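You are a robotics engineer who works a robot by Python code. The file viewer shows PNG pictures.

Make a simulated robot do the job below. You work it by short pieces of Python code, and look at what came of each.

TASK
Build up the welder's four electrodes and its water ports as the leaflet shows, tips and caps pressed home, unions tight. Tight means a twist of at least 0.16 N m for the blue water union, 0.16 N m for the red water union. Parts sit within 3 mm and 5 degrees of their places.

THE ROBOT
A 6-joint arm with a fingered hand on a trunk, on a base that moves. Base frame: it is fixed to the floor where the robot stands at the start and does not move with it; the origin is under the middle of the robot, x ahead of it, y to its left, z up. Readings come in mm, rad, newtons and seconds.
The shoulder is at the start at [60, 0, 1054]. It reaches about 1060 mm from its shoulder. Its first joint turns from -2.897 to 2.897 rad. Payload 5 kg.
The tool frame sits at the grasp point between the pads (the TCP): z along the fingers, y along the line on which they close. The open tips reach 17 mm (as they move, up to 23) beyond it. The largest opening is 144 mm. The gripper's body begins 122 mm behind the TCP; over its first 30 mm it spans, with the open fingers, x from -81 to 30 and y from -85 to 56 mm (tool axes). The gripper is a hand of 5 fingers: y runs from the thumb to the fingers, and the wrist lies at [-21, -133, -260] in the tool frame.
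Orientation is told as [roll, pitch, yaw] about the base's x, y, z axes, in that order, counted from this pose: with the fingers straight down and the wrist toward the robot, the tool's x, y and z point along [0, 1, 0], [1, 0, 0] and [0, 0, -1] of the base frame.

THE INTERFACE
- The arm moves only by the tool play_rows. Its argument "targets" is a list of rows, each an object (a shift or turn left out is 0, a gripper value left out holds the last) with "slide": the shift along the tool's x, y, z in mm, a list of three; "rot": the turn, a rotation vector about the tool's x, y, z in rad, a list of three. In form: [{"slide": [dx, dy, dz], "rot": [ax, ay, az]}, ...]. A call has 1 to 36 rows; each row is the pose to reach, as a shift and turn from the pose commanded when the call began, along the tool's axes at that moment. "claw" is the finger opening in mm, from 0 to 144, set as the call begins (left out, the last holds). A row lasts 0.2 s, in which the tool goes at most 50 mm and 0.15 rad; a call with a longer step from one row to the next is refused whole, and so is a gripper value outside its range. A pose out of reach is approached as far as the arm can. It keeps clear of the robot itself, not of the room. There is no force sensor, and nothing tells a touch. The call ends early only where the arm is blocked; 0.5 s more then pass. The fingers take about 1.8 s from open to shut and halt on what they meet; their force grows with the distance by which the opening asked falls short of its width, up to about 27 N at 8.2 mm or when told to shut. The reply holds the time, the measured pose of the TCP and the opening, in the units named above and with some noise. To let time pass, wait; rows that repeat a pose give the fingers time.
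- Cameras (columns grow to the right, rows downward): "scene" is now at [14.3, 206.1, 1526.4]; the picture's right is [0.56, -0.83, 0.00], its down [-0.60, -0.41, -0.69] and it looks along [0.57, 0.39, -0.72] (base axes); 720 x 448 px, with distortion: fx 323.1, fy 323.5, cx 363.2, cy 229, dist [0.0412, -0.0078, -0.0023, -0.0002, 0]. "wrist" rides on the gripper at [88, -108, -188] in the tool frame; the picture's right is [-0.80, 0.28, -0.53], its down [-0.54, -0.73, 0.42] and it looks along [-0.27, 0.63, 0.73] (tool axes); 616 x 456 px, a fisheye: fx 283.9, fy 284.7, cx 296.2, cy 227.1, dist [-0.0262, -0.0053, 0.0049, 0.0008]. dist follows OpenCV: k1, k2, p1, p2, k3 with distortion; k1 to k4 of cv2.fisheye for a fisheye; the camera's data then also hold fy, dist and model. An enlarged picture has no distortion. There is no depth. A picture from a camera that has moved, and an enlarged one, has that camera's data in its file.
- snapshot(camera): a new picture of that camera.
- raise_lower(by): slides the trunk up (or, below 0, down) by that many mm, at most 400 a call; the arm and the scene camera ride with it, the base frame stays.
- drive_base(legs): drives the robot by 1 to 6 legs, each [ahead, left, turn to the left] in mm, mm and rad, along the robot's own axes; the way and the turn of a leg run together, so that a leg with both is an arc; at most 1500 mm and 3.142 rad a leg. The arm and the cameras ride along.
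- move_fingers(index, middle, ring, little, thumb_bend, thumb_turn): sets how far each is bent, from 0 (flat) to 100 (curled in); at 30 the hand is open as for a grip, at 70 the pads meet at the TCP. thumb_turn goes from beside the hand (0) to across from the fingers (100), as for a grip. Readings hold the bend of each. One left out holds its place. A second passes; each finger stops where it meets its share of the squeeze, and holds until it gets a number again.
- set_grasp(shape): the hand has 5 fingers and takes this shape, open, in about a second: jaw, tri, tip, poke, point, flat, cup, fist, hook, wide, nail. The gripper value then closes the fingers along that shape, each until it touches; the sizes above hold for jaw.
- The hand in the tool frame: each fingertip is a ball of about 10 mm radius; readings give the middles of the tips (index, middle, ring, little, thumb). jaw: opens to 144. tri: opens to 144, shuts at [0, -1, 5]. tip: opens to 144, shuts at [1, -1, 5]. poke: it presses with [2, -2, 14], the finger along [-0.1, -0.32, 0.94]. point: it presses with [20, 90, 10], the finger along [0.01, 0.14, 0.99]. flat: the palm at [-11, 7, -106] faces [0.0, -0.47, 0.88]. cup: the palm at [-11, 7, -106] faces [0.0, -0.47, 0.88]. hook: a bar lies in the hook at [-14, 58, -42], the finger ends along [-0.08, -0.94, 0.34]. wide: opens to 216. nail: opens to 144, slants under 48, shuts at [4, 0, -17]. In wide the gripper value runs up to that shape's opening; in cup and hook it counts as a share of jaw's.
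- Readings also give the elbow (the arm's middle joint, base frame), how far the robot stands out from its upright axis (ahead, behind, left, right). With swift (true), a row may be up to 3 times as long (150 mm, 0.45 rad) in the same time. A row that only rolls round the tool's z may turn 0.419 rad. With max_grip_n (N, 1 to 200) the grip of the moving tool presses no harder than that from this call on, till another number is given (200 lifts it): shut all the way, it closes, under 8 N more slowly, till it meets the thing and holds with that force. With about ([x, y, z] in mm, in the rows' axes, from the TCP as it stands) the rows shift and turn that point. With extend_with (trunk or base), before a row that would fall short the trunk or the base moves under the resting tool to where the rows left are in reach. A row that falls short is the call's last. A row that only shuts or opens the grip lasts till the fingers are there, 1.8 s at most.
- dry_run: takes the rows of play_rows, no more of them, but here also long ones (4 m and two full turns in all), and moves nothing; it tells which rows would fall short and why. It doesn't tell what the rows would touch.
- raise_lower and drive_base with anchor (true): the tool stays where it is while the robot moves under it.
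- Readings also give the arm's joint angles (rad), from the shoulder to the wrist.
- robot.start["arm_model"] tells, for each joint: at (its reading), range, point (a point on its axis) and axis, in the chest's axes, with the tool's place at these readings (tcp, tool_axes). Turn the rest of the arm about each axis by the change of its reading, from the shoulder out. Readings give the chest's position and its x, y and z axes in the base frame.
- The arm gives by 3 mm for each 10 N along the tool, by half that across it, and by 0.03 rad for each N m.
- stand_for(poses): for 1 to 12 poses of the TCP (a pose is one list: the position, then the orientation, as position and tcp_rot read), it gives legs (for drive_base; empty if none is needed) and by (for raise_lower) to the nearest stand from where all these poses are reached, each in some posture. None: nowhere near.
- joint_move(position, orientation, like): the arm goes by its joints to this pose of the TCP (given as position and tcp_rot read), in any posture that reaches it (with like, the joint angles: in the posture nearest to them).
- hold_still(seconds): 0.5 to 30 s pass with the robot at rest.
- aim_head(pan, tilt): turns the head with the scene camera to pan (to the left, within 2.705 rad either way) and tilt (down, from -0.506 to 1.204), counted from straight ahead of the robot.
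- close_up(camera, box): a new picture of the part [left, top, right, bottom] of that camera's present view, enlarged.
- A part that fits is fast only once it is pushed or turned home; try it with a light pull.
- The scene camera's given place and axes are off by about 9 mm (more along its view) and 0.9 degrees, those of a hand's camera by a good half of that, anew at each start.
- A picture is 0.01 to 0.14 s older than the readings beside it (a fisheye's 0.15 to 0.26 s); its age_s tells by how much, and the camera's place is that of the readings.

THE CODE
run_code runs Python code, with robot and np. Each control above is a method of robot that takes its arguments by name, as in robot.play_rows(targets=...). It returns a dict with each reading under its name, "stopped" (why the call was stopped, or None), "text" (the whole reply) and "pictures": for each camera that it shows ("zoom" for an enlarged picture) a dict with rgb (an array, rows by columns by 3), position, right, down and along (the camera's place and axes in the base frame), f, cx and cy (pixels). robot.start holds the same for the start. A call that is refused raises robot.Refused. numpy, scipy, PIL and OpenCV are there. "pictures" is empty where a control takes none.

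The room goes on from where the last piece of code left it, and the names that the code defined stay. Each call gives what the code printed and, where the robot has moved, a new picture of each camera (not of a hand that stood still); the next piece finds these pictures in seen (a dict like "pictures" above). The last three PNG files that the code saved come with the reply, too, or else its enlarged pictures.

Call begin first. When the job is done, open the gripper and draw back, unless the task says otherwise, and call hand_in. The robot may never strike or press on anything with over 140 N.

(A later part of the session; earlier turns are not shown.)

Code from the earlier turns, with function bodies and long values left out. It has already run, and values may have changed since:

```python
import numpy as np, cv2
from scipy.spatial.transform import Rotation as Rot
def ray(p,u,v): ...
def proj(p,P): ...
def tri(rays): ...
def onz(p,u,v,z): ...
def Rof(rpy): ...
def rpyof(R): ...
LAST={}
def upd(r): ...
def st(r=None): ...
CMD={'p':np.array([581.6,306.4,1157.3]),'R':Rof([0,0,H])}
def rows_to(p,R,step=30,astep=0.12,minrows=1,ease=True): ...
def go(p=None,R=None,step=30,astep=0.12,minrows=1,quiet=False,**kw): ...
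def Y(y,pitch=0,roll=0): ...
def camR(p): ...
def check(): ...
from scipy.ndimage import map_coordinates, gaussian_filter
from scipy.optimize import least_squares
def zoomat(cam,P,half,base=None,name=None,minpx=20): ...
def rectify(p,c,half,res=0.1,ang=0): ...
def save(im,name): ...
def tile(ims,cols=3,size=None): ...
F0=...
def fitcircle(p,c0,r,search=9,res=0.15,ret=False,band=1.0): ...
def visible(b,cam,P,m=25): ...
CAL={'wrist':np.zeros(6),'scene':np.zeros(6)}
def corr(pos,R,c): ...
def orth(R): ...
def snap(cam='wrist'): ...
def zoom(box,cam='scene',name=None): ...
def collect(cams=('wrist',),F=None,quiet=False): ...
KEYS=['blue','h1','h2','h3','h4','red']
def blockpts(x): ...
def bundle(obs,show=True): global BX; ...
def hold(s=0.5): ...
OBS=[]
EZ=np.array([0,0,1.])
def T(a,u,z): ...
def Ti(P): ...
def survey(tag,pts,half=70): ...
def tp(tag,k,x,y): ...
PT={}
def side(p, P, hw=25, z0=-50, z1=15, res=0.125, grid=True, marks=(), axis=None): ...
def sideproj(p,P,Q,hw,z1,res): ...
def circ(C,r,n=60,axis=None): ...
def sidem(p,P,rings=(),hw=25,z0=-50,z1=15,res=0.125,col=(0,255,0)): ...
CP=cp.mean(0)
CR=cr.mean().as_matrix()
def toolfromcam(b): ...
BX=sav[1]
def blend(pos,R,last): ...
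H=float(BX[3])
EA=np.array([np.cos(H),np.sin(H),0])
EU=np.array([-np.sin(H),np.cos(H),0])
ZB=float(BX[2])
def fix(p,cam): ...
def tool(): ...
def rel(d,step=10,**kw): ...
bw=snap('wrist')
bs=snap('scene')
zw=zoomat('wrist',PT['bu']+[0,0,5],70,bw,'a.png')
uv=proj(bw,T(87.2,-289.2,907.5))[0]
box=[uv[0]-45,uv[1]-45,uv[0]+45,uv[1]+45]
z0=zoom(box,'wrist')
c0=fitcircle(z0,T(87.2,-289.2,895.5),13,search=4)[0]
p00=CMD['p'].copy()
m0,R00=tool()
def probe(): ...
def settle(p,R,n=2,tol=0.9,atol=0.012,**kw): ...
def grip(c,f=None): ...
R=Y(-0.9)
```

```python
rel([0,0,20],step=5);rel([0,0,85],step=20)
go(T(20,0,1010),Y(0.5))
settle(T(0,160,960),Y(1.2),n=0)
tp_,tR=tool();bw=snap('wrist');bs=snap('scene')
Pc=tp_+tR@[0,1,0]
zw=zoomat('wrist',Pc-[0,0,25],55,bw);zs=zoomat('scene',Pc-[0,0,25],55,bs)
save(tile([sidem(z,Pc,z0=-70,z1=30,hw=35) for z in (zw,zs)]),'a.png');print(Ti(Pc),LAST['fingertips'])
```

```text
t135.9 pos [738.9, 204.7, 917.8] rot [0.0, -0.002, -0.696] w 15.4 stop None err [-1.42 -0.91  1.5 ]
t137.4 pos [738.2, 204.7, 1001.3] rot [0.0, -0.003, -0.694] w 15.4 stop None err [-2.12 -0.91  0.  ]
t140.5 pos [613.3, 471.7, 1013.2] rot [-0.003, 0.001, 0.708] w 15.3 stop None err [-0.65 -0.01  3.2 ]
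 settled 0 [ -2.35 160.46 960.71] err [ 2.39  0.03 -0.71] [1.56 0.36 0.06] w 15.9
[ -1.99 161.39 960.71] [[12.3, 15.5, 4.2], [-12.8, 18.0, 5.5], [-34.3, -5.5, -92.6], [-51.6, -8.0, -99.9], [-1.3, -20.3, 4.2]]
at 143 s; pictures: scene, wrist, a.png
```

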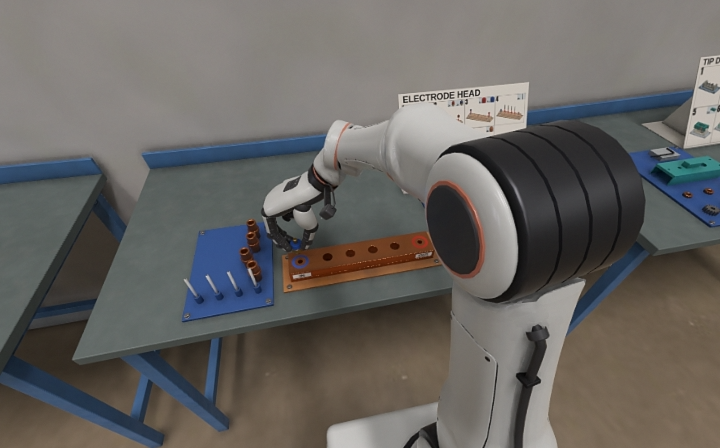

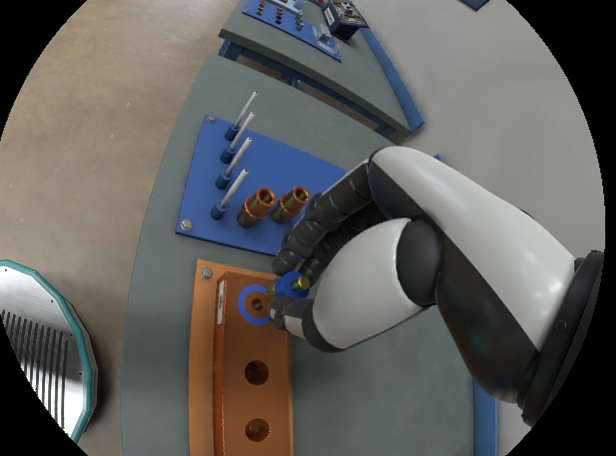

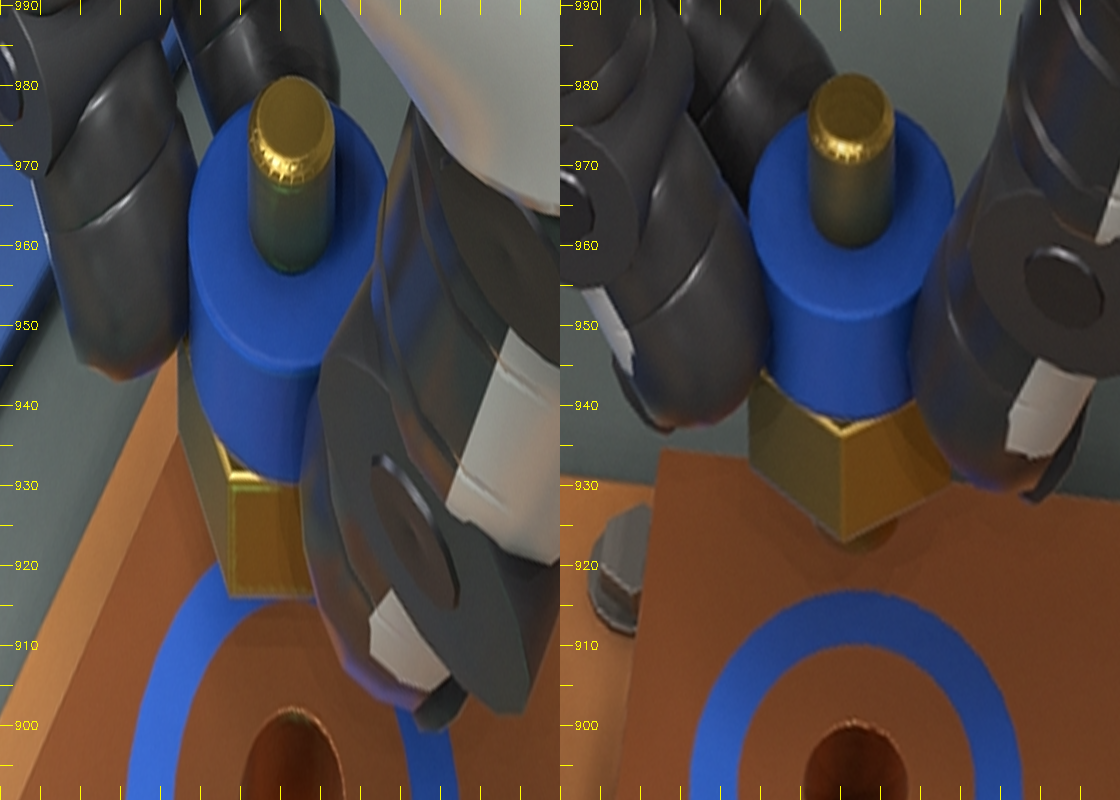

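```python
def fingercaps():
    tp_,tR=tool();f=np.array(LAST['fingertips']);caps=[]
    def add(pts,rs):
        for a,b,r in zip(pts[:-1],pts[1:],rs): caps.append((tp_+tR@a,tp_+tR@b,r))
    for i in (0,1):
        if f[i][2]>-40: add([f[i]+[0,0,1],f[i]+[0,12,-14],f[i]+[1,24,-42],f[i]+[2,18,-100]],[10.5,12,12])
    add([f[4]+[0,0,1],f[4]+[0,-12,-24],f[4]+[0,-22,-65],f[4]+[0,-25,-120]],[11.5,14.5,21])
    return caps
def occluded(c,X,caps):
    oc=np.zeros(len(X),bool);D=X-c;L=np.linalg.norm(D,axis=1);D=D/L[:,None]
    for a,b,r in caps:
        for s in np.linspace(0,1,max(2,int(np.linalg.norm(b-a)/3))):
            q=a+(b-a)*s-c;t=D@q;d=np.sqrt(np.maximum(q@q-t*t,0))
            oc|=(d<r)&(t<L+r*0.2)
    return oc
def frame(ax):
    ex=np.cross([0,1.,0],ax);ex/=np.linalg.norm(ex);return ex,np.cross(ax,ex)
def samples(model,P,ax,c,ds=0.6):
    v=c-P;v=v-ax*(v@ax);d=np.linalg.norm(v);v/=d;e=np.cross(ax,v);X=[];Tn=[]
    for m in model:
        if m[0]=='cyl':
            _,r,z0,z1=m[:4];zs=np.linspace(z0,z1,max(2,int((z1-z0)/ds)))
            for s in (-1,1):
                X.append(P+zs[:,None]*ax+r*(v*r/d+s*e*np.sqrt(1-(r/d)**2)));Tn.append(np.tile(ax,(len(zs),1)))
        else:
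            _,r,z,a0,a1=m   # arcs by angle from the side that faces the camera
            t=np.radians(np.linspace(a0,a1,max(2,int(np.radians(a1-a0)*r/ds/2))));t=np.r_[t,-t]
            X.append(P+z*ax+r*(np.cos(t)[:,None]*v+np.sin(t)[:,None]*e));Tn.append(-np.sin(t)[:,None]*v+np.cos(t)[:,None]*e)
    return np.vstack(X),np.vstack(Tn)
def axof(t): 
    a=t[0]*EA+t[1]*EU+EZ;return a/np.linalg.norm(a)
def edgefit(views,model,P,tilt=(0,0),caps=(),bands=(2.0,1.2,0.7,0.5),sig=(5,5,5,0.1,0.1),thr=1.2,P0=None):
    x=np.r_[np.array(P,float),tilt];x0=x.copy()
    if P0 is not None: x0[:3]=P0
    sig=np.array(sig,float)
    for p in views:
        if 'g' not in p: p['g']=gaussian_filter(p['rgb'].astype(np.float32),(0.8,0.8,0))
    for band in bands:
        data=[]
        for p in views:
            c=p['position'];X,Tn=samples(model,x[:3],axof(x[3:]),c)
            uv=proj(p,X);t2=proj(p,X+Tn*0.2)-uv;t2/=np.linalg.norm(t2,axis=1)[:,None];nn=np.c_[-t2[:,1],t2[:,0]]
            ppm=p['f']/((x[:3]-c)@p['along'])
            s=np.arange(-band*ppm,band*ppm+.01,0.25);pr=0
            for k in (-1.5,0,1.5):
                U=uv[:,None]+s[None,:,None]*nn[:,None]+k*t2[:,None]
                pr=pr+np.stack([map_coordinates(p['g'][...,i],[U[...,1],U[...,0]],order=1,mode='nearest') for i in range(3)],2)/3
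            gr=np.linalg.norm(np.gradient(pr,axis=1),axis=2)*4
            gr=gaussian_filter(gr,(0,1.5))
            pk=np.zeros_like(gr);pk[:,1:-1]=np.where((gr[:,1:-1]>=gr[:,2:])&(gr[:,1:-1]>=gr[:,:-2]),gr[:,1:-1],0)
            j=(np.sqrt(pk)*np.exp(-0.5*(s/(band*ppm))**2)).argmax(1);gm=pk[np.arange(len(X)),j]
            hh,ww=p['rgb'].shape[:2]
            ok=(gm>thr)&(uv[:,0]>3)&(uv[:,1]>3)&(uv[:,0]<ww-3)&(uv[:,1]<hh-3)&~occluded(c,X,caps)
            ex,ey=frame(axof(x[3:]));loc=(X-x[:3])@np.array([ex,ey,axof(x[3:])]).T
            data.append((p,loc[ok],(uv+s[j][:,None]*nn)[ok],nn[ok],ppm,len(X)))
        def res(y,ret=False):
            ax=axof(y[3:]);ex,ey=frame(ax);B=np.array([ex,ey,ax]);o=[]
            for p,loc,q,nn,ppm,_ in data:
                o.append(((proj(p,y[:3]+loc@B)-q)*nn).sum(1)/ppm if len(loc) else np.zeros(0))
            if ret: return o
            r=np.concatenate(o);k=band*0.3
            return np.r_[np.sign(r)*k*np.sqrt(np.log1p((r/k)**2))/0.4,(y-x0)/sig]
        x=least_squares(res,x,x_scale=[1,1,1,.02,.02]).x
    o=res(x,True)
    info=[(int((np.abs(r)<0.25).sum()),d[5]) for r,d in zip(o,data)]
    return x[:3],x[3:],info
def overlay(p,items,Pc,hw=30,z0=-50,z1=25,res=0.125,caps=()):
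    im,e=side(p,Pc,hw,z0,z1,res)
    for model,P,tilt,col in items:
        X,_=samples(model,np.array(P,float),axof(tilt),p['position'],ds=1.2)
        oc=occluded(p['position'],X,caps)
        for (x,y),o in zip(sideproj(p,Pc,X,hw,z1,res),oc):
            if not o: cv2.circle(im,(int(round(x)),int(round(y))),1,col,-1)
    return im
def shifted(p,d):
    q=dict(p);q['position']=p['position']+d;return q
def register(p,model,P,caps=(),bands=(2.5,1.5,0.8,0.5)):
    Q,_,info=edgefit([p],model,P,caps=caps,bands=bands,sig=(3,3,1e-3,1e-5,1e-5))
    return shifted(p,np.array(P)-Q),Ti(Q)-Ti(P),info
M_UN=[('cyl',13,-11,-0.7),('rim',12.8,-0.2,0,155),('cyl',5.45,0.5,10),('rim',5.45,0,0,80),('rim',13,-12,0,70)]
M_RING=[('rim',20.9,0,0,180),('rim',14.9,0,0,180)]
caps=fingercaps()
for z in (zw,zs):
    print(fitcircle(z,F0['blue'],21,search=4)[1],fitcircle(z,F0['blue'],15,search=4)[1],fitcircle(z,F0['blue'],6.5,search=4)[1])
zw=zoomat('wrist',Pc-[0,0,35],60,bw);zs=zoomat('scene',Pc-[0,0,35],55,bs)
vs=[]
for z in (zw,zs):
    q,d,info=register(z,M_RING,F0['blue'],caps);print(d,info);vs.append(q)
P,tl,info=edgefit(vs,M_UN,T(-2.5,160,963.5),caps=caps);print(Ti(P),np.degrees(tl),info)
save(tile([overlay(z,[(M_UN+[('rim',6.1,-36,0,90)],P,tl,(0,255,0)),(M_RING,F0['blue'],(0,0),(255,255,0))],P,z0=-100,z1=25,res=0.15,caps=caps) for z in vs]),'a.png')
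```

```text
21.017180853813077 14.906703970672666 6.530492720309043
20.966450023283254 14.929802562712638 6.489602195572486
[-1.19  0.09  0.  ] [(149, 186)]
[ 0.44 -0.41  0.  ] [(186, 186)]
[  0.88 160.62 961.81] [-0.29 -0.24] [(69, 158), (84, 158)]
at 143 s; pictures: a.png
```

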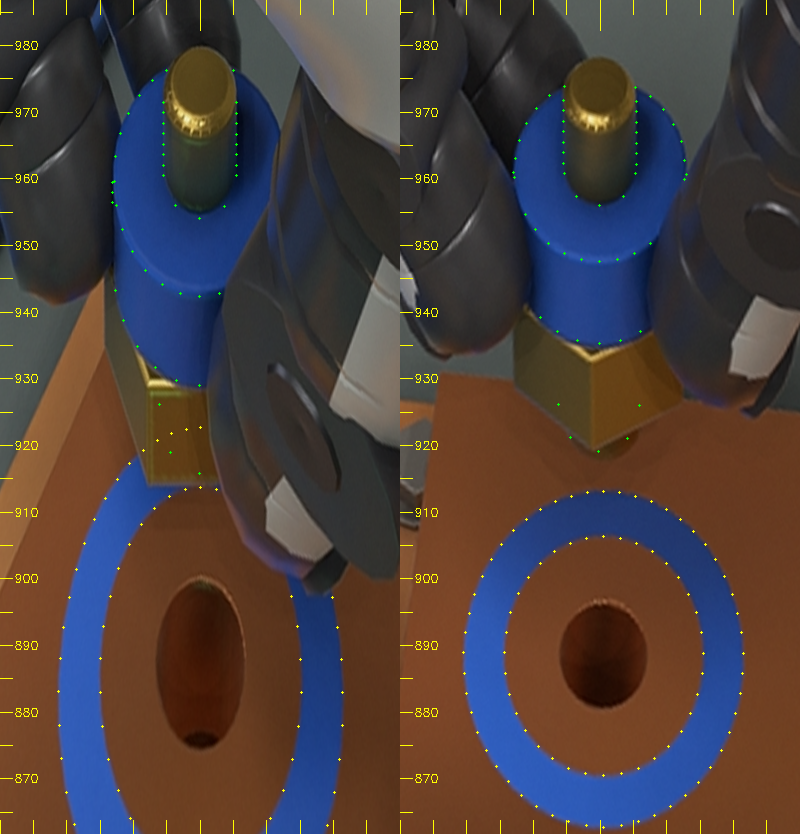

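```python
M_RING=[('rim',21.0,0,0,180),('rim',14.92,0,0,180)]
HELD={}
def setheld(P,tl):
    tp_,tR=tool();HELD['p']=tR.T@(P-tp_);HELD['ax']=tR.T@axof(tl)
def heldnow():
    tp_,tR=tool();ax=tR@HELD['ax'];return tp_+tR@HELD['p'],np.array([ax@EA,ax@EU])/ax[2]
def look(model,tmodel,TP,zlow,half=45,show='a.png',zsig=0.7,cams=('wrist','scene'),z0=None,z1=20,hw=28,res=0.14,extra=(),bands=(2.0,1.2,0.7,0.5),tsig=0.06,upd_=True):
    P0,t0=heldnow();caps=fingercaps();TP=np.array(TP,float)
    mid=(P0+TP)/2;vs=[];s=''
    for cam in cams:
        z=zoomat(cam,mid,half)
        if tmodel:
            hc=[(P0+axof(t0)*m[2],P0+axof(t0)*m[3],m[1]+0.5) for m in list(model)+list(extra) if m[0]=='cyl' and m[1]>=0]
            z,d,info=register(z,tmodel,TP,caps+hc);s+=f' {cam} reg {d[:2]} {info}'
        vs.append(z)
    P,tl,info=edgefit(vs,model,P0,t0,caps=caps,sig=(3,3,zsig,tsig,tsig),bands=bands)
    B=P+axof(tl)*zlow
    print(s);print(' part',Ti(P),'tilt',np.degrees(tl),info,' low end - target',Ti(B)-Ti(TP),'moved in hand',Ti(P)-Ti(P0))
    if upd_: setheld(P,tl)
    if show:
        z0=z0 or (TP[2]-P[2]-28)
        items=[(list(model)+list(extra),P,tl,(0,255,0))]+([(tmodel,TP,(0,0),(255,255,0))] if tmodel else [])
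        save(tile([overlay(z,items,P,hw=hw,z0=z0,z1=z1,res=res,caps=caps) for z in vs]),show)
    LOOK.update(P=P,tl=tl,B=B,vs=vs,e=B-TP)
    return B-TP
LOOK={}
setheld(P-[0,0,0.4],tl);print(HELD)
def place(Pdes,yaw,upright=True,**kw):
    # tool pose that puts the held part's origin at Pdes
    R=Y(yaw)
    if upright:
        a=R@HELD['ax'];v=np.cross(a,EZ);R=Rot.from_rotvec(v/ max(np.linalg.norm(v),1e-9)*np.arcsin(np.linalg.norm(v))).as_matrix()@R
    return np.array(Pdes)-R@HELD['p'],R
p,R=place(T(0,160,932),1.5);settle(p,R,n=1,step=12)
X_UN=[('cyl',13.2,-26,-12)]
e=look(M_UN,M_RING,F0['blue'],-37.5,extra=X_UN)
```

```text
{'p': array([-2.95,  1.32, -0.7 ]), 'ax': array([ 0.  , -0.01, -1.  ])}
 settled 1 [ -3.09 158.42 929.81] err [-0.05  0.46  1.51] [-0.69 -1.77 -3.81] w 15.6
 wrist reg [-0.87 -0.46] [(87, 186)] scene reg [ 0.29 -0.48] [(109, 186)]
 part [ -0.75 159.18 931.07] tilt [-0.25 -0.73] [(78, 158), (76, 158)]  low end - target [-0.59 -0.34  3.58] moved in hand [-0.7  -0.37  0.59]
at 146 s; pictures: scene, wrist, a.png
```

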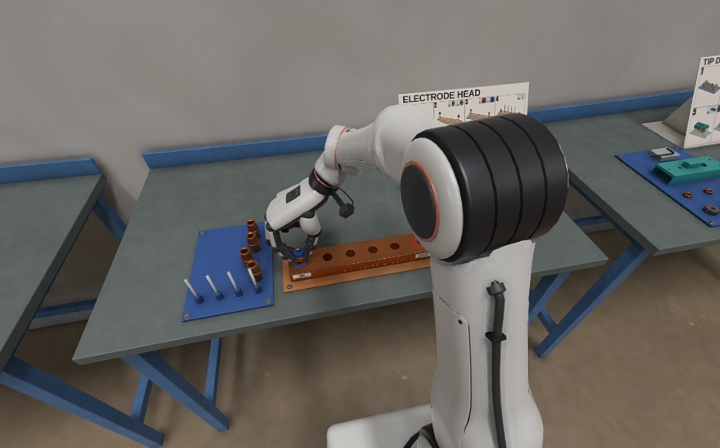

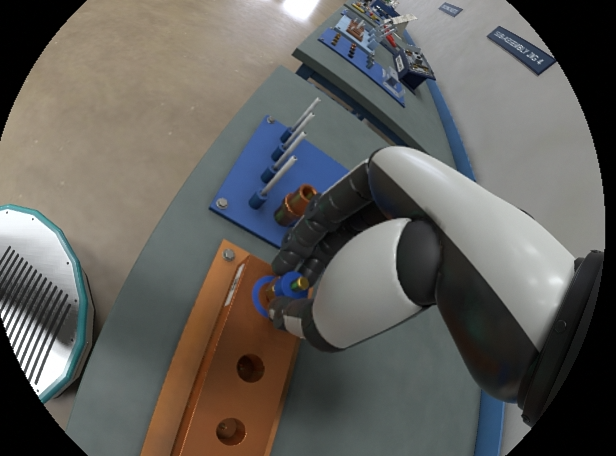

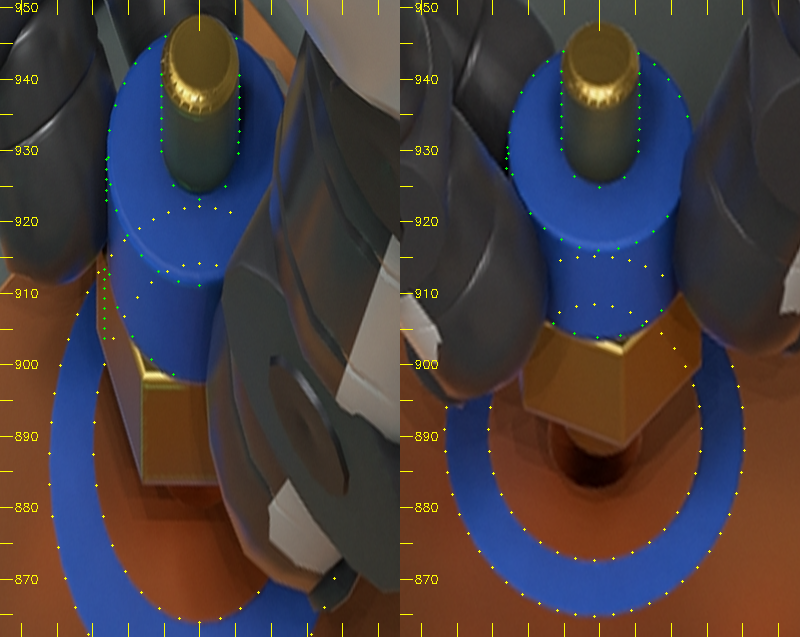

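```python
def relT(a,u,z,step=3,**kw): return rel(a*EA+u*EU+z*EZ,step=step,quiet=True,**kw)
def state(tag=''):
    tp_,tR=tool();print(tag,'cmd',Ti(CMD['p']),'tool',Ti(tp_),'rot err',Rot.from_matrix(tR@CMD['R'].T).as_rotvec()*1000,'w',LAST['width'],[LAST['fingertips'][i] for i in (0,1,4)])
state()
relT(0.6,0.4,-7,step=2);hold();state()
e=look(M_UN,M_RING,F0['blue'],-37.5,extra=X_UN,zsig=2)
relT(0,0,-4,step=2);hold();state()
e=look(M_UN,M_RING,F0['blue'],-37.5,extra=X_UN,zsig=2,show='b.png')
```

```text
cmd [ -3.35 159.77 931.28] tool [ -3.09 158.42 929.81] rot err [1.65 1.61 2.11] w 15.6 [[12.3, 15.5, 4.2], [-12.0, 18.7, 6.4], [-0.1, -19.2, 4.4]]
 cmd [ -2.75 160.17 924.28] tool [ -3.2  159.41 925.36] rot err [1.97 0.74 3.24] w 15.7 [[12.3, 15.5, 4.2], [-12.0, 18.7, 6.4], [-0.1, -19.2, 4.4]]
 wrist reg [-0.63  0.02] [(80, 186)] scene reg [ 0.38 -0.42] [(98, 186)]
 part [ -0.97 159.9  926.18] tilt [-1.02 -0.67] [(76, 158), (74, 158)]  low end - target [-0.31  0.34 -1.31] moved in hand [-0.1  -0.27 -0.44]
 cmd [ -2.75 160.17 920.28] tool [ -2.17 159.61 920.02] rot err [1.38 0.32 2.06] w 15.6 [[12.3, 15.5, 4.2], [-12.0, 18.7, 6.4], [-0.1, -19.2, 4.4]]
 wrist reg [-0.31 -0.06] [(72, 186)] scene reg [ 0.35 -0.45] [(86, 186)]
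 part [ -0.33 159.94 921.33] tilt [-1.34 -0.92] [(82, 158), (83, 158)]  low end - target [ 0.54  0.55 -6.16] moved in hand [-0.39 -0.15  0.48]
at 149 s; pictures: scene, wrist, a.png, b.png
```

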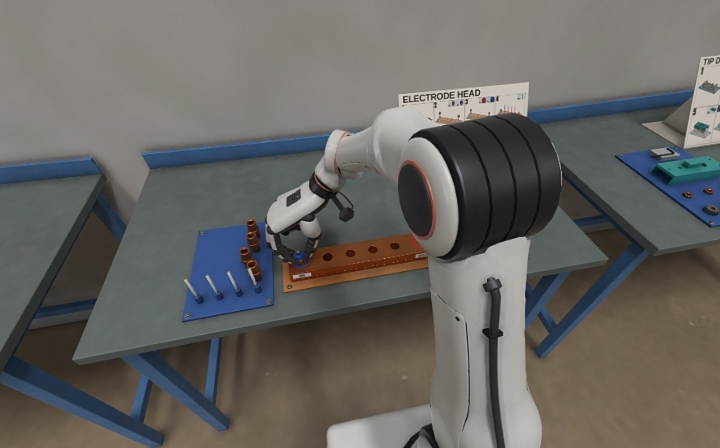

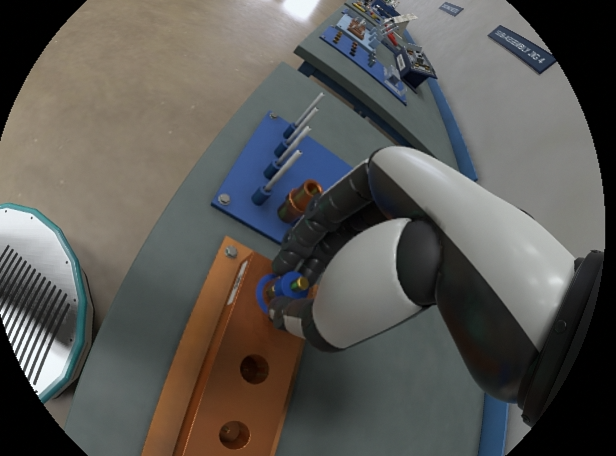

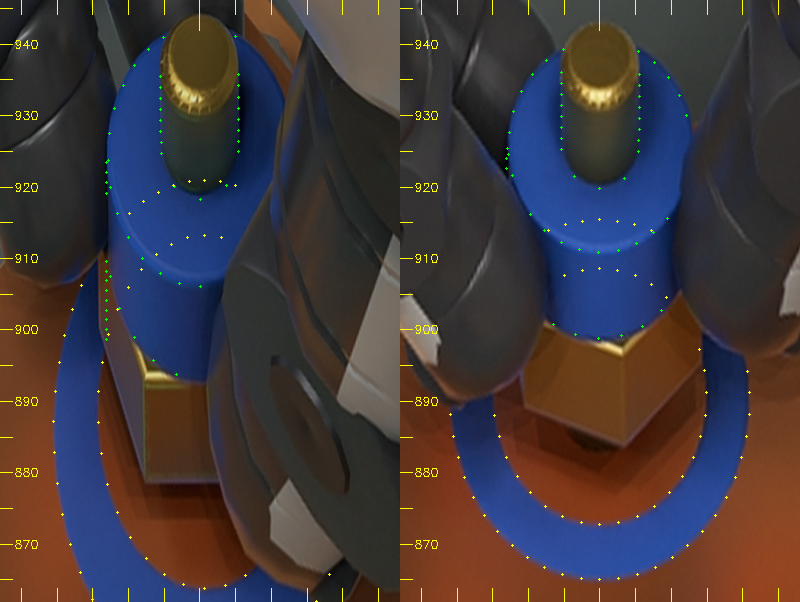

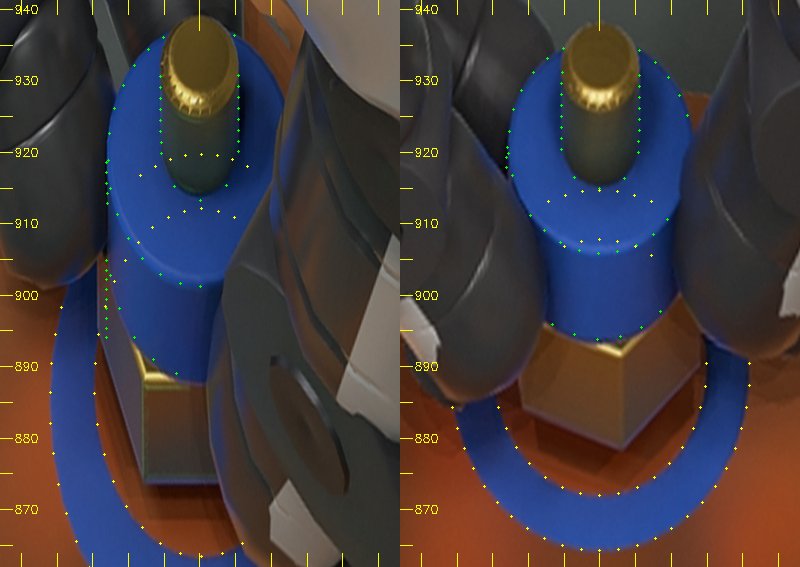

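```python
for i in range(3):
    relT(0,0,-2.5,step=2);hold();state()
    e=look(M_UN,M_RING,F0['blue'],-26,extra=X_UN,zsig=2,show='a.png' if i==2 else None)
```

```text
cmd [ -2.75 160.17 917.78] tool [ -2.05 159.35 917.66] rot err [2.07 0.34 2.33] w 14.5 [[12.3, 15.5, 4.2], [-12.0, 18.7, 6.4], [0.0, -19.6, 5.3]]
 wrist reg [-0.63 -0.57] [(68, 186)] scene reg [ 0.33 -0.51] [(78, 186)]
 part [ -0.04 160.09 919.36] tilt [-1.29 -1.04] [(86, 158), (83, 158)]  low end - target [0.54 0.56 3.37] moved in hand [0.17 0.4  0.39]
 cmd [ -2.75 160.17 915.28] tool [ -1.96 159.4  917.3 ] rot err [ 2.15 -0.04  2.34] w 14.6 [[12.3, 15.5, 4.2], [-12.0, 18.7, 6.4], [0.0, -19.6, 5.3]]
 wrist reg [-0.68 -0.62] [(68, 186)] scene reg [ 0.13 -0.45] [(78, 186)]
 part [ -0.05 160.04 919.51] tilt [-1.6 -1. ] [(85, 158), (90, 158)]  low end - target [0.68 0.49 3.52] moved in hand [-0.09 -0.1   0.51]
 cmd [ -2.75 160.17 912.78] tool [ -2.54 159.3  916.71] rot err [ 4.78 -3.56  2.84] w 14.9 [[12.3, 15.5, 4.2], [-12.0, 18.7, 6.4], [0.0, -19.6, 5.3]]
 wrist reg [-1.21 -0.76] [(68, 186)] scene reg [ 0.3  -0.46] [(75, 186)]
 part [ -0.1  160.02 919.53] tilt [-1.66 -0.8 ] [(81, 158), (94, 158)]  low end - target [0.66 0.38 3.54] moved in hand [0.54 0.08 0.6 ]
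at 152 s; pictures: scene, wrist, a.png
```

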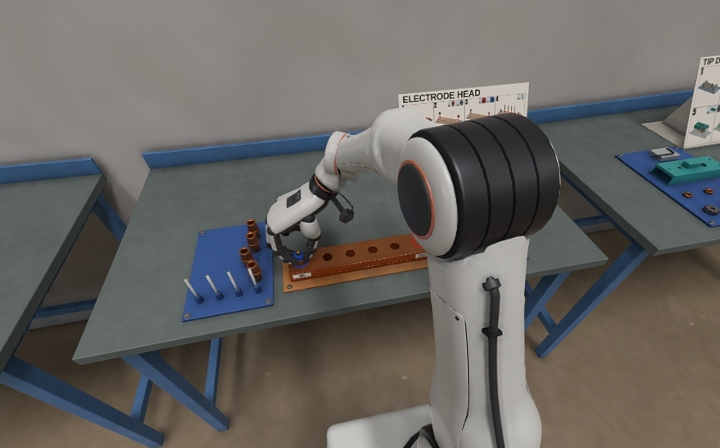

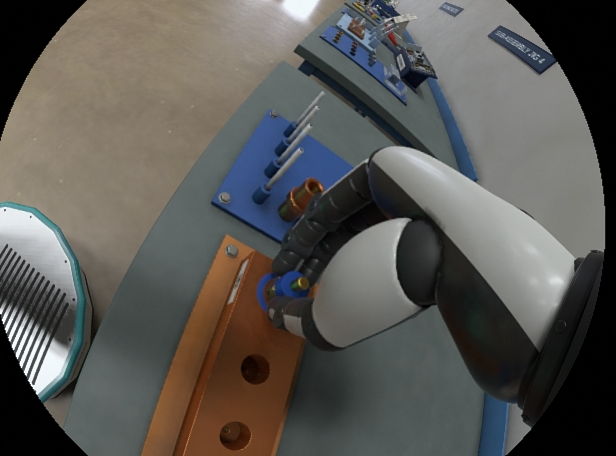

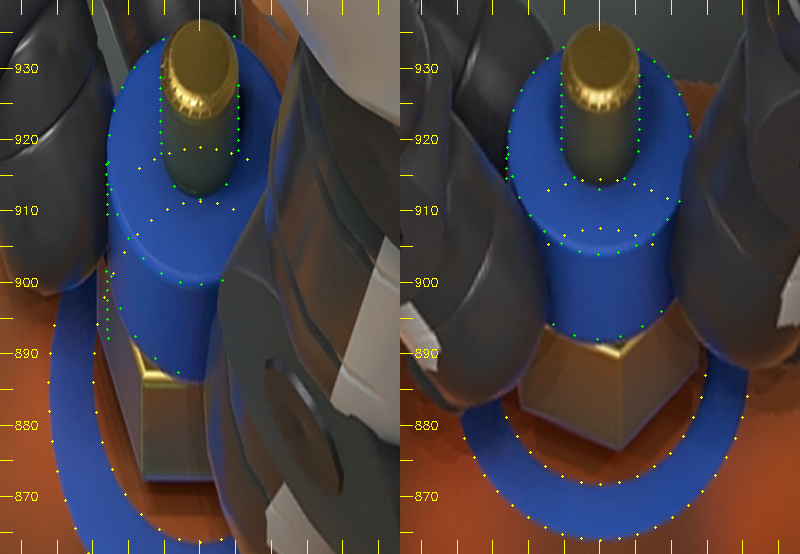

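```python
def turn(ang,axisP,dz=0,astep=0.1,dry=False):
    p0,Ra=CMD['p'].copy(),CMD['R'].copy();n=int(np.ceil(abs(ang)/astep));rows=[]
    for i in range(1,n+1):
        Q=Rot.from_euler('z',ang*i/n).as_matrix();p=axisP+Q@(p0-axisP)+EZ*dz*i/n;R=Q@Ra
        rows.append({'slide':[float(x) for x in Ra.T@(p-p0)],'rot':[float(x) for x in Rot.from_matrix(Ra.T@R).as_rotvec()]})
    if dry: return robot.dry_run(targets=rows)['text']
    r=upd(robot.play_rows(targets=rows))
    if r['stopped']:
        print('STOPPED',r['text']);CMD['p']=np.array(r['position']);CMD['R']=Rof(r['tcp_rot']);return False
    CMD['p'],CMD['R']=p,R;return True
def yawnow(): 
    x=CMD['R'][:,1];return (np.arctan2(x[1],x[0])-H+np.pi)%(2*np.pi)-np.pi
def wz(half=38,dz=8):
    tp_,tR=tool();return zoomat('wrist',tp_+tR@[0,0,dz],half)['rgb']
relT(0,0,2,step=2);hold();state()
AX=T(-0.4,160.5,0)
print(turn(-3.0,AX,dry=True))
ims=[wz()]
for i in range(3):
    turn(-0.5,AX,-0.2);hold();state(round(yawnow(),2));ims.append(wz())
save(tile(ims,4,400),'a.png')
```

```text
cmd [ -2.75 160.17 914.78] tool [ -2.62 159.18 916.97] rot err [ 3.61 -3.42  2.85] w 14.9 [[12.3, 15.5, 4.2], [-12.0, 18.7, 6.4], [0.0, -19.6, 5.3]]
every row is in reach
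fingertips at the last pose, as now bent (base frame): [[578.0, 613.0, 909.0], [556.0, 604.0, 908.0], [527.0, 620.0, 1007.0], [510.0, 617.0, 1014.0], [557.0, 644.0, 909.0]]
1.0 cmd [ -2.62 161.34 914.58] tool [ -2.47 160.72 917.89] rot err [ 2.86 -3.34 -0.2 ] w 14.9 [[12.3, 15.5, 4.2], [-13.7, 18.3, 6.2], [-0.2, -19.3, 4.5]]
0.5 cmd [ -1.95 162.3  914.38] tool [ -2.37 161.25 917.66] rot err [ 1.43 -5.88  1.01] w 15.0 [[12.3, 15.5, 4.2], [-13.7, 18.3, 6.2], [-0.2, -19.3, 4.5]]
0.0 cmd [ -0.9  162.82 914.18] tool [ -1.36 162.27 917.24] rot err [-0.45 -4.55  2.84] w 14.9 [[11.5, 15.7, 5.1], [-13.7, 18.3, 6.2], [-0.2, -19.3, 4.5]]
at 158 s; pictures: scene, wrist, a.png
```

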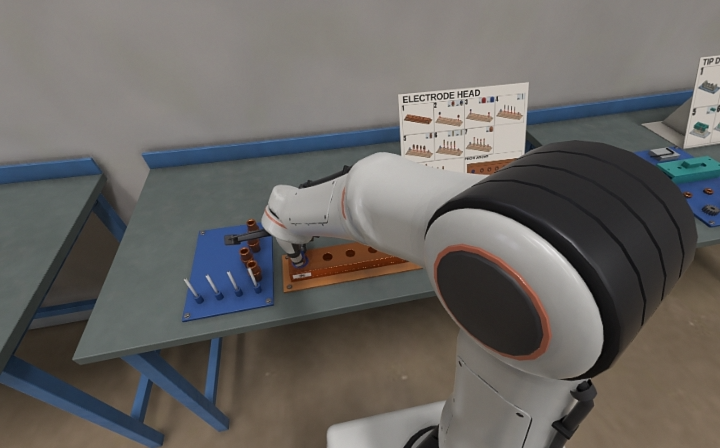

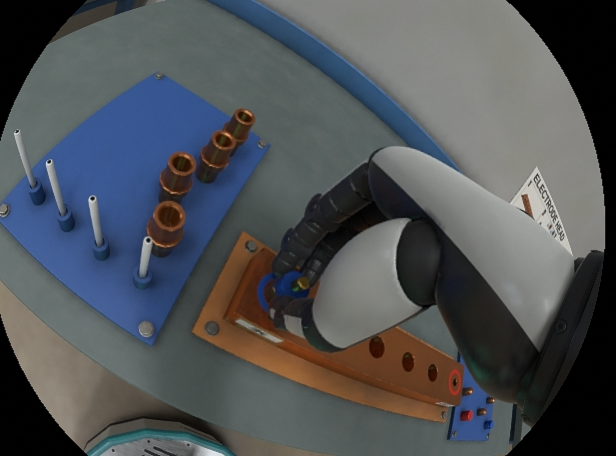

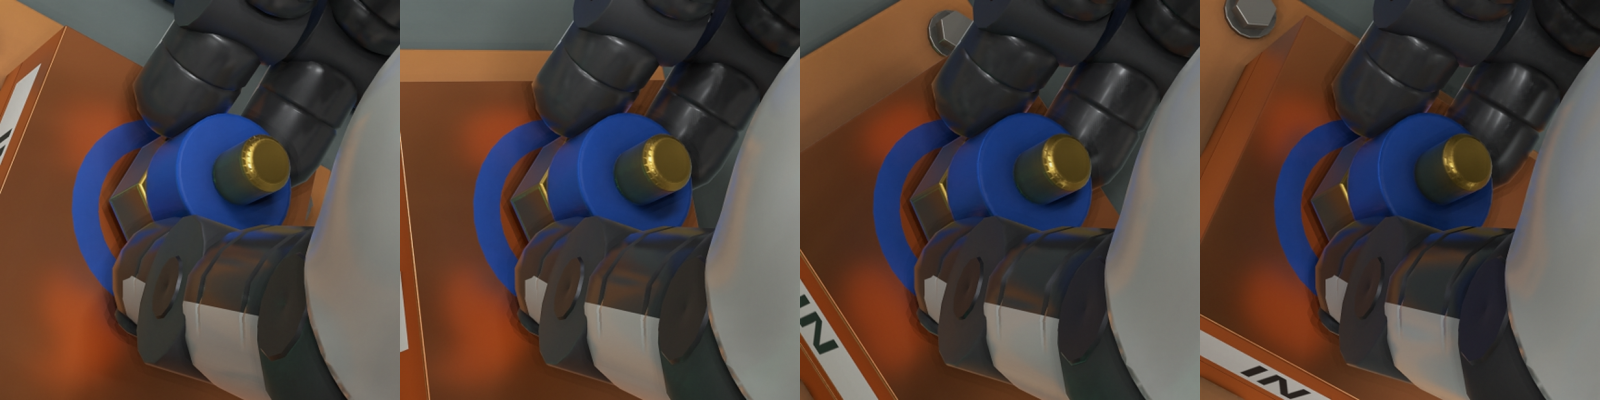

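```python
ims=[]
for i in range(3):
    turn(-0.5,AX,-0.2);hold();state(round(yawnow(),2));ims.append(wz())
relT(0,0,2.5,step=2);hold()
grip(40)
relT(0,0,3);turn(3.0,AX,0,astep=0.14);hold();state()
ims.append(wz())
save(tile(ims,4,400),'a.png')
def lookstatic(model,P0,tmodel,TP,extra=(),half=45,show='a.png',z0=-55,z1=20,hw=28,res=0.14,sig=(3,3,3,.06,.06),cams=('wrist','scene'),bands=(2.0,1.2,0.7,0.5),t0=(0,0)):
    caps=fingercaps();P0=np.array(P0,float);vs=[];s=''
    for cam in cams:
        z=zoomat(cam,P0+EZ*(z0+z1)/2,half)
        if tmodel:
            hc=[(P0+EZ*m[2],P0+EZ*m[3],m[1]+0.5) for m in list(model)+list(extra) if m[0]=='cyl']
            z,d,info=register(z,tmodel,TP,caps+hc);s+=f' {cam} reg {d[:2]} {info}'
        vs.append(z)
    P,tl,info=edgefit(vs,model,P0,t0,caps=caps,sig=sig,bands=bands)
    print(s,'\n part',Ti(P),'tilt',np.degrees(tl),info)
    if show:
        items=[(list(model),P,tl,(0,255,0))]+([(tmodel,TP,(0,0),(255,255,0))] if tmodel else [])
        save(tile([overlay(z,items,P,hw=hw,z0=z0,z1=z1,res=res,caps=caps) for z in vs]),show)
    LOOK.update(P=P,tl=tl,vs=vs)
    return P,tl
lookstatic(M_UN,T(0,160,918.5),M_RING,F0['blue'],X_UN,show='b.png')
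```

```text
-0.5 cmd [  0.28 162.78 913.98] tool [ -0.39 162.16 917.36] rot err [-4.24 -4.32 -0.21] w 14.8 [[11.5, 15.7, 5.1], [-13.7, 18.3, 6.2], [-0.8, -19.8, 4.2]]
-1.0 cmd [  1.29 162.17 913.78] tool [  0.88 162.98 916.64] rot err [-1.19 -4.84  1.46] w 14.8 [[11.5, 15.7, 5.1], [-13.7, 18.3, 6.2], [0.4, -19.3, 4.0]]
-1.5 cmd [  1.88 161.16 913.58] tool [  2.45 160.28 916.47] rot err [-4.18 -0.9   1.11] w 14.7 [[11.5, 15.7, 5.1], [-13.7, 18.3, 6.2], [0.4, -19.3, 4.0]]
 grip 39.0 [59.0, 59.0, 95.0, 96.0, 60.0, 100.0] [[12.1, 29.5, 6.1], [-13.3, 29.7, 4.2], [0.1, -31.6, 4.9]] None
 cmd [ -2.75 160.17 919.08] tool [ -2.1  159.91 919.78] rot err [ 2.78  1.06 -3.67] w 39.0 [[12.1, 29.5, 6.1], [-13.3, 29.7, 4.2], [0.1, -31.6, 4.9]]
 wrist reg [ 0.   -0.05] [(86, 186)] scene reg [ 0.37 -0.49] [(129, 186)] 
 part [ -0.09 160.01 918.78] tilt [-0.36 -0.09] [(130, 158), (133, 158)]
at 173 s; pictures: scene, wrist, a.png, b.png
```

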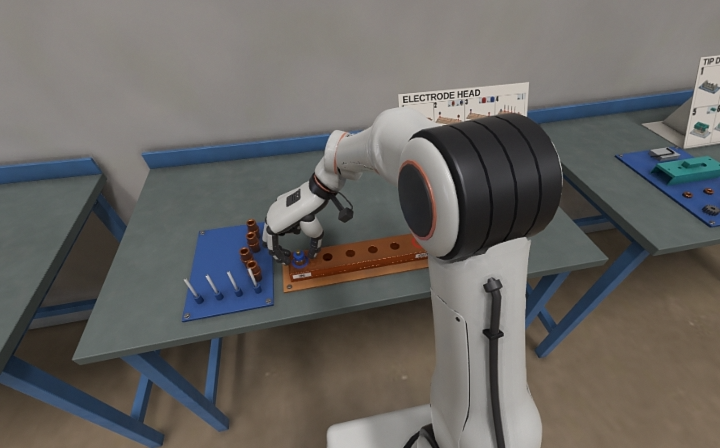

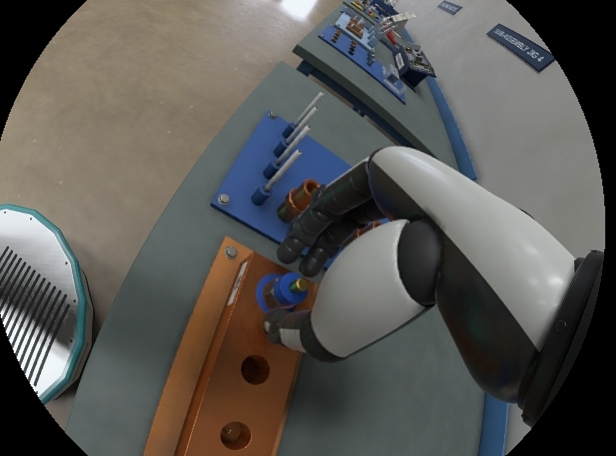

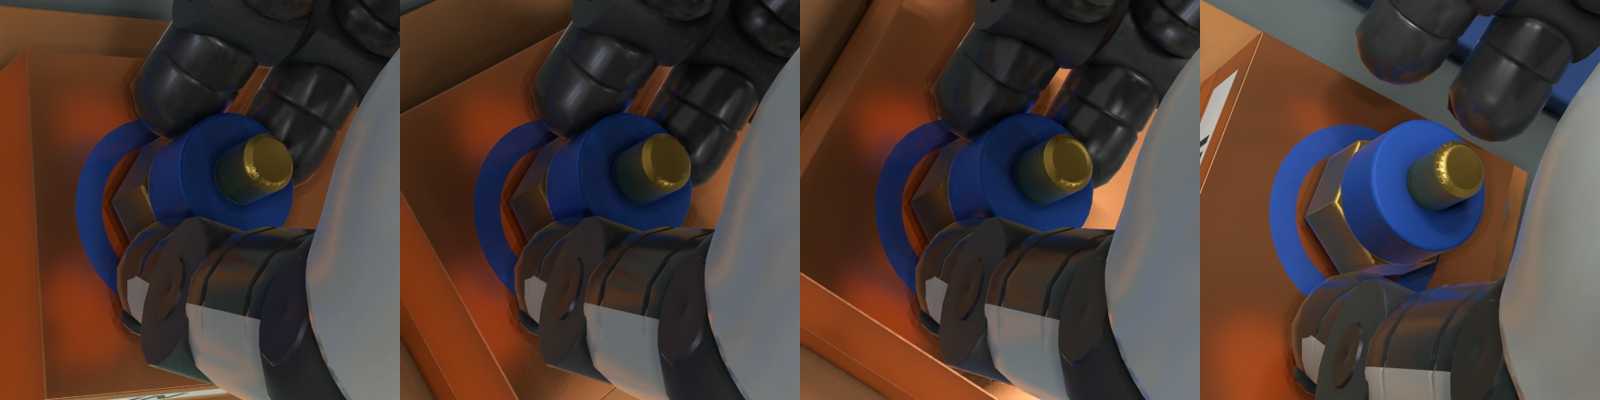

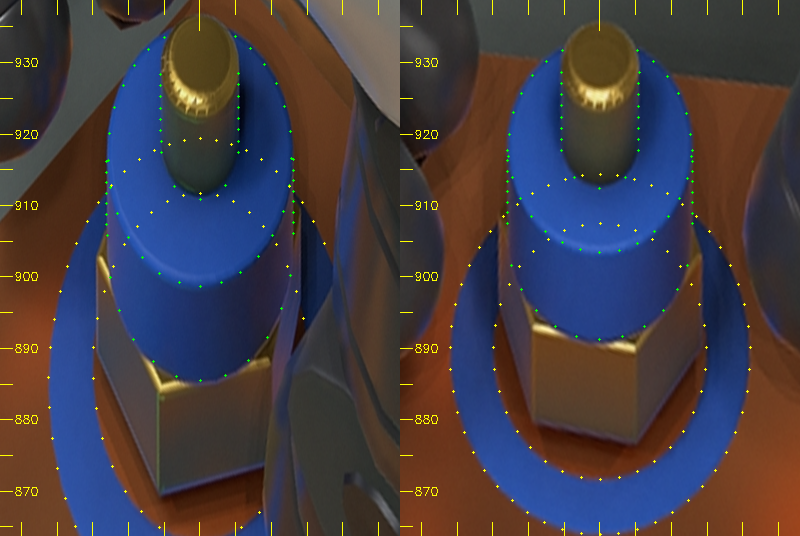

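```python
def hexpic(u,ztop):
    z=zoomat('wrist',T(0,u,ztop-15),32)
    return side(z,T(0,u,ztop),20,-52,-8,0.18,grid=False)[0]
def stroke(u,ztop,f=15,y0=1.5,n=6,seg=0.5,press=1.5,back=True):
    AX=T(-0.3,u+0.4,0);R=Y(y0)
    settle(T(0,u,ztop-0.5)-R@[-1.3,1.0,0],R,n=1)
    grip(0,f);relT(0,0,-press);hold();ims=[hexpic(u,ztop)]
    for i in range(n):
        ok=turn(-seg,AX,-0.12);hold();tp_,tR=tool()
        print('  yaw',round(yawnow(),2),'dz',round(tp_[2]-CMD['p'][2],1),'twist err mrad',round(Rot.from_matrix(tR@CMD['R'].T).as_rotvec()[2]*1000,1),'w',LAST['width'])
        ims.append(hexpic(u,ztop))
        if not ok: break
    if back:
        relT(0,0,press);grip(40);relT(0,0,2);turn(y0-yawnow(),AX,0,astep=0.14);hold()
    return ims
ims=stroke(160,918.8)
P,_=lookstatic(M_UN,T(0,160,918),M_RING,F0['blue'],X_UN,show='b.png')
save(tile(ims,7),'a.png')
```

```text
settled 0 [ -1.18 159.   918.95] err [-0.2   0.06 -0.65] [ 5.51 -1.5   3.05] w 39.0
 grip 17.6 [65.0, 65.0, 99.0, 100.0, 66.0, 100.0] [[12.6, 18.1, 5.1], [-11.8, 18.8, 4.4], [0.3, -19.5, 3.5]] None
  yaw 1.0 dz 0.4 twist err mrad -4.3 w 17.3
  yaw 0.5 dz 0.7 twist err mrad 2.2 w 17.6
  yaw 0.0 dz 0.6 twist err mrad 6.0 w 17.6
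  yaw -0.5 dz 0.4 twist err mrad 4.8 w 17.5
  yaw -1.0 dz 0.9 twist err mrad -4.9 w 17.5
  yaw -1.5 dz 0.9 twist err mrad -2.7 w 16.9
 grip 40.8 [59.0, 59.0, 95.0, 96.0, 58.0, 100.0] [[12.9, 30.2, 6.0], [-11.6, 29.9, 5.0], [-0.8, -31.3, 4.9]] None
 wrist reg [-0.92 -0.4 ] [(89, 186)] scene reg [ 0.37 -0.48] [(129, 186)] 
 part [ -0.09 160.01 918.15] tilt [-0.27 -0.16] [(123, 158), (131, 158)]
at 198 s; pictures: scene, wrist, b.png, a.png
```

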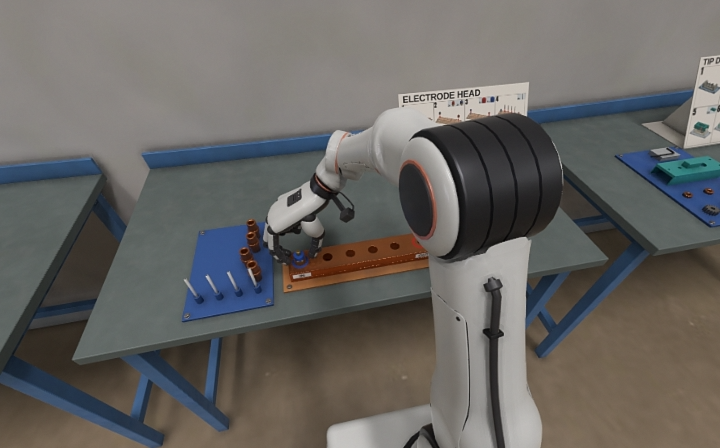

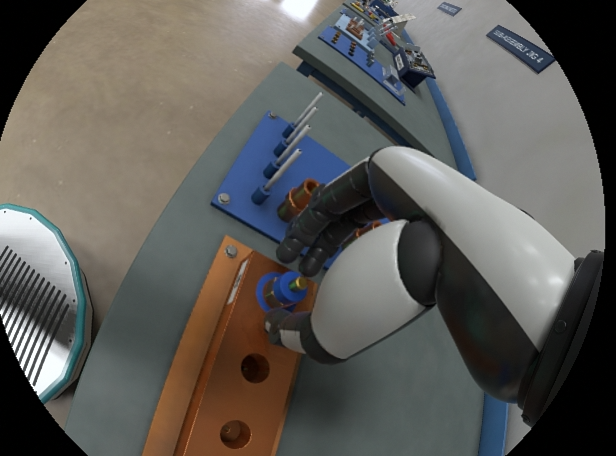

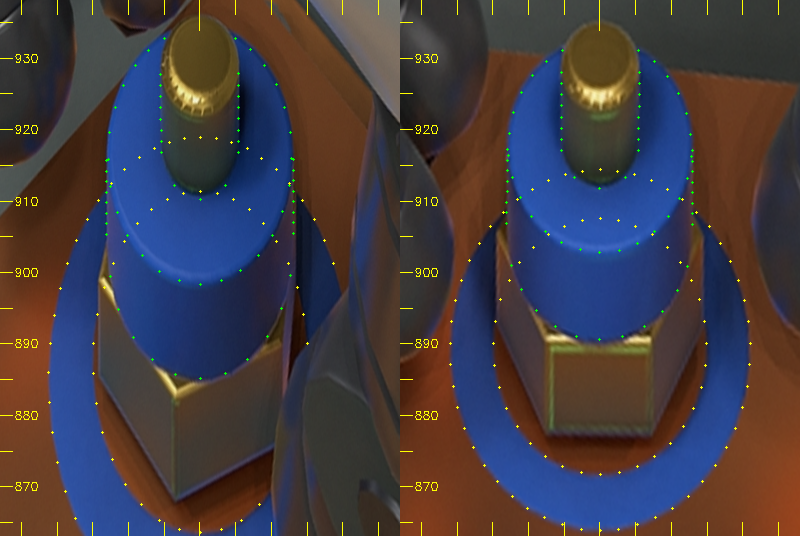

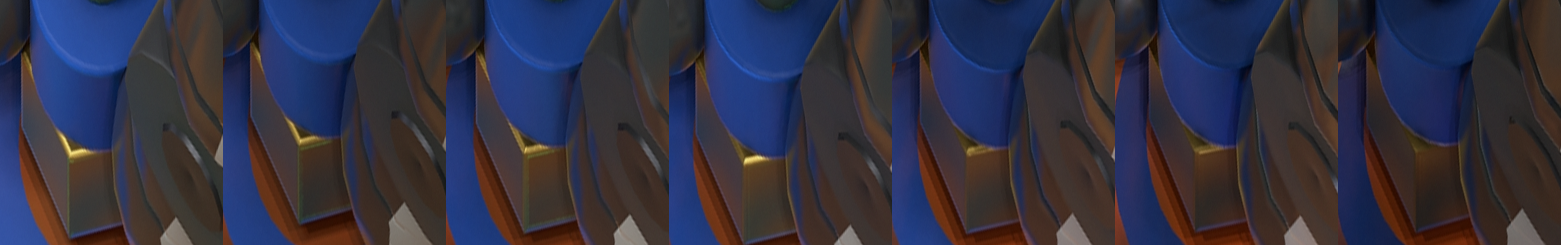

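```python
ims=stroke(160,918.1)
P,_=lookstatic(M_UN,T(0,160,917.5),M_RING,F0['blue'],X_UN,show='b.png')
save(tile(ims,7),'a.png')
```

```text
settled 1 [ -1.72 158.4  916.63] err [0.21 0.75 0.97] [ 1.55 -0.98 -0.96] w 40.8
 grip 18.0 [67.0, 65.0, 100.0, 100.0, 65.0, 100.0] [[13.7, 16.2, 5.3], [-12.1, 19.6, 5.5], [-0.7, -19.8, 3.9]] None
  yaw 1.0 dz 0.3 twist err mrad -6.7 w 18.2
  yaw 0.5 dz 0.9 twist err mrad -5.2 w 17.7
  yaw -0.0 dz 0.5 twist err mrad -1.4 w 17.4
  yaw -0.5 dz 0.6 twist err mrad 1.6 w 19.3
  yaw -1.0 dz -0.2 twist err mrad -3.2 w 19.3
  yaw -1.5 dz 0.3 twist err mrad -2.1 w 19.6
 grip 40.0 [58.0, 59.0, 95.0, 96.0, 59.0, 100.0] [[13.4, 30.0, 6.0], [-12.2, 29.2, 4.8], [0.4, -30.6, 3.5]] None
 wrist reg [-1.74 -0.05] [(86, 186)] scene reg [ 0.38 -0.5 ] [(122, 186)] 
 part [ -0.06 160.06 917.45] tilt [-0.45 -0.34] [(133, 158), (136, 158)]
at 223 s; pictures: scene, wrist, b.png, a.png
```

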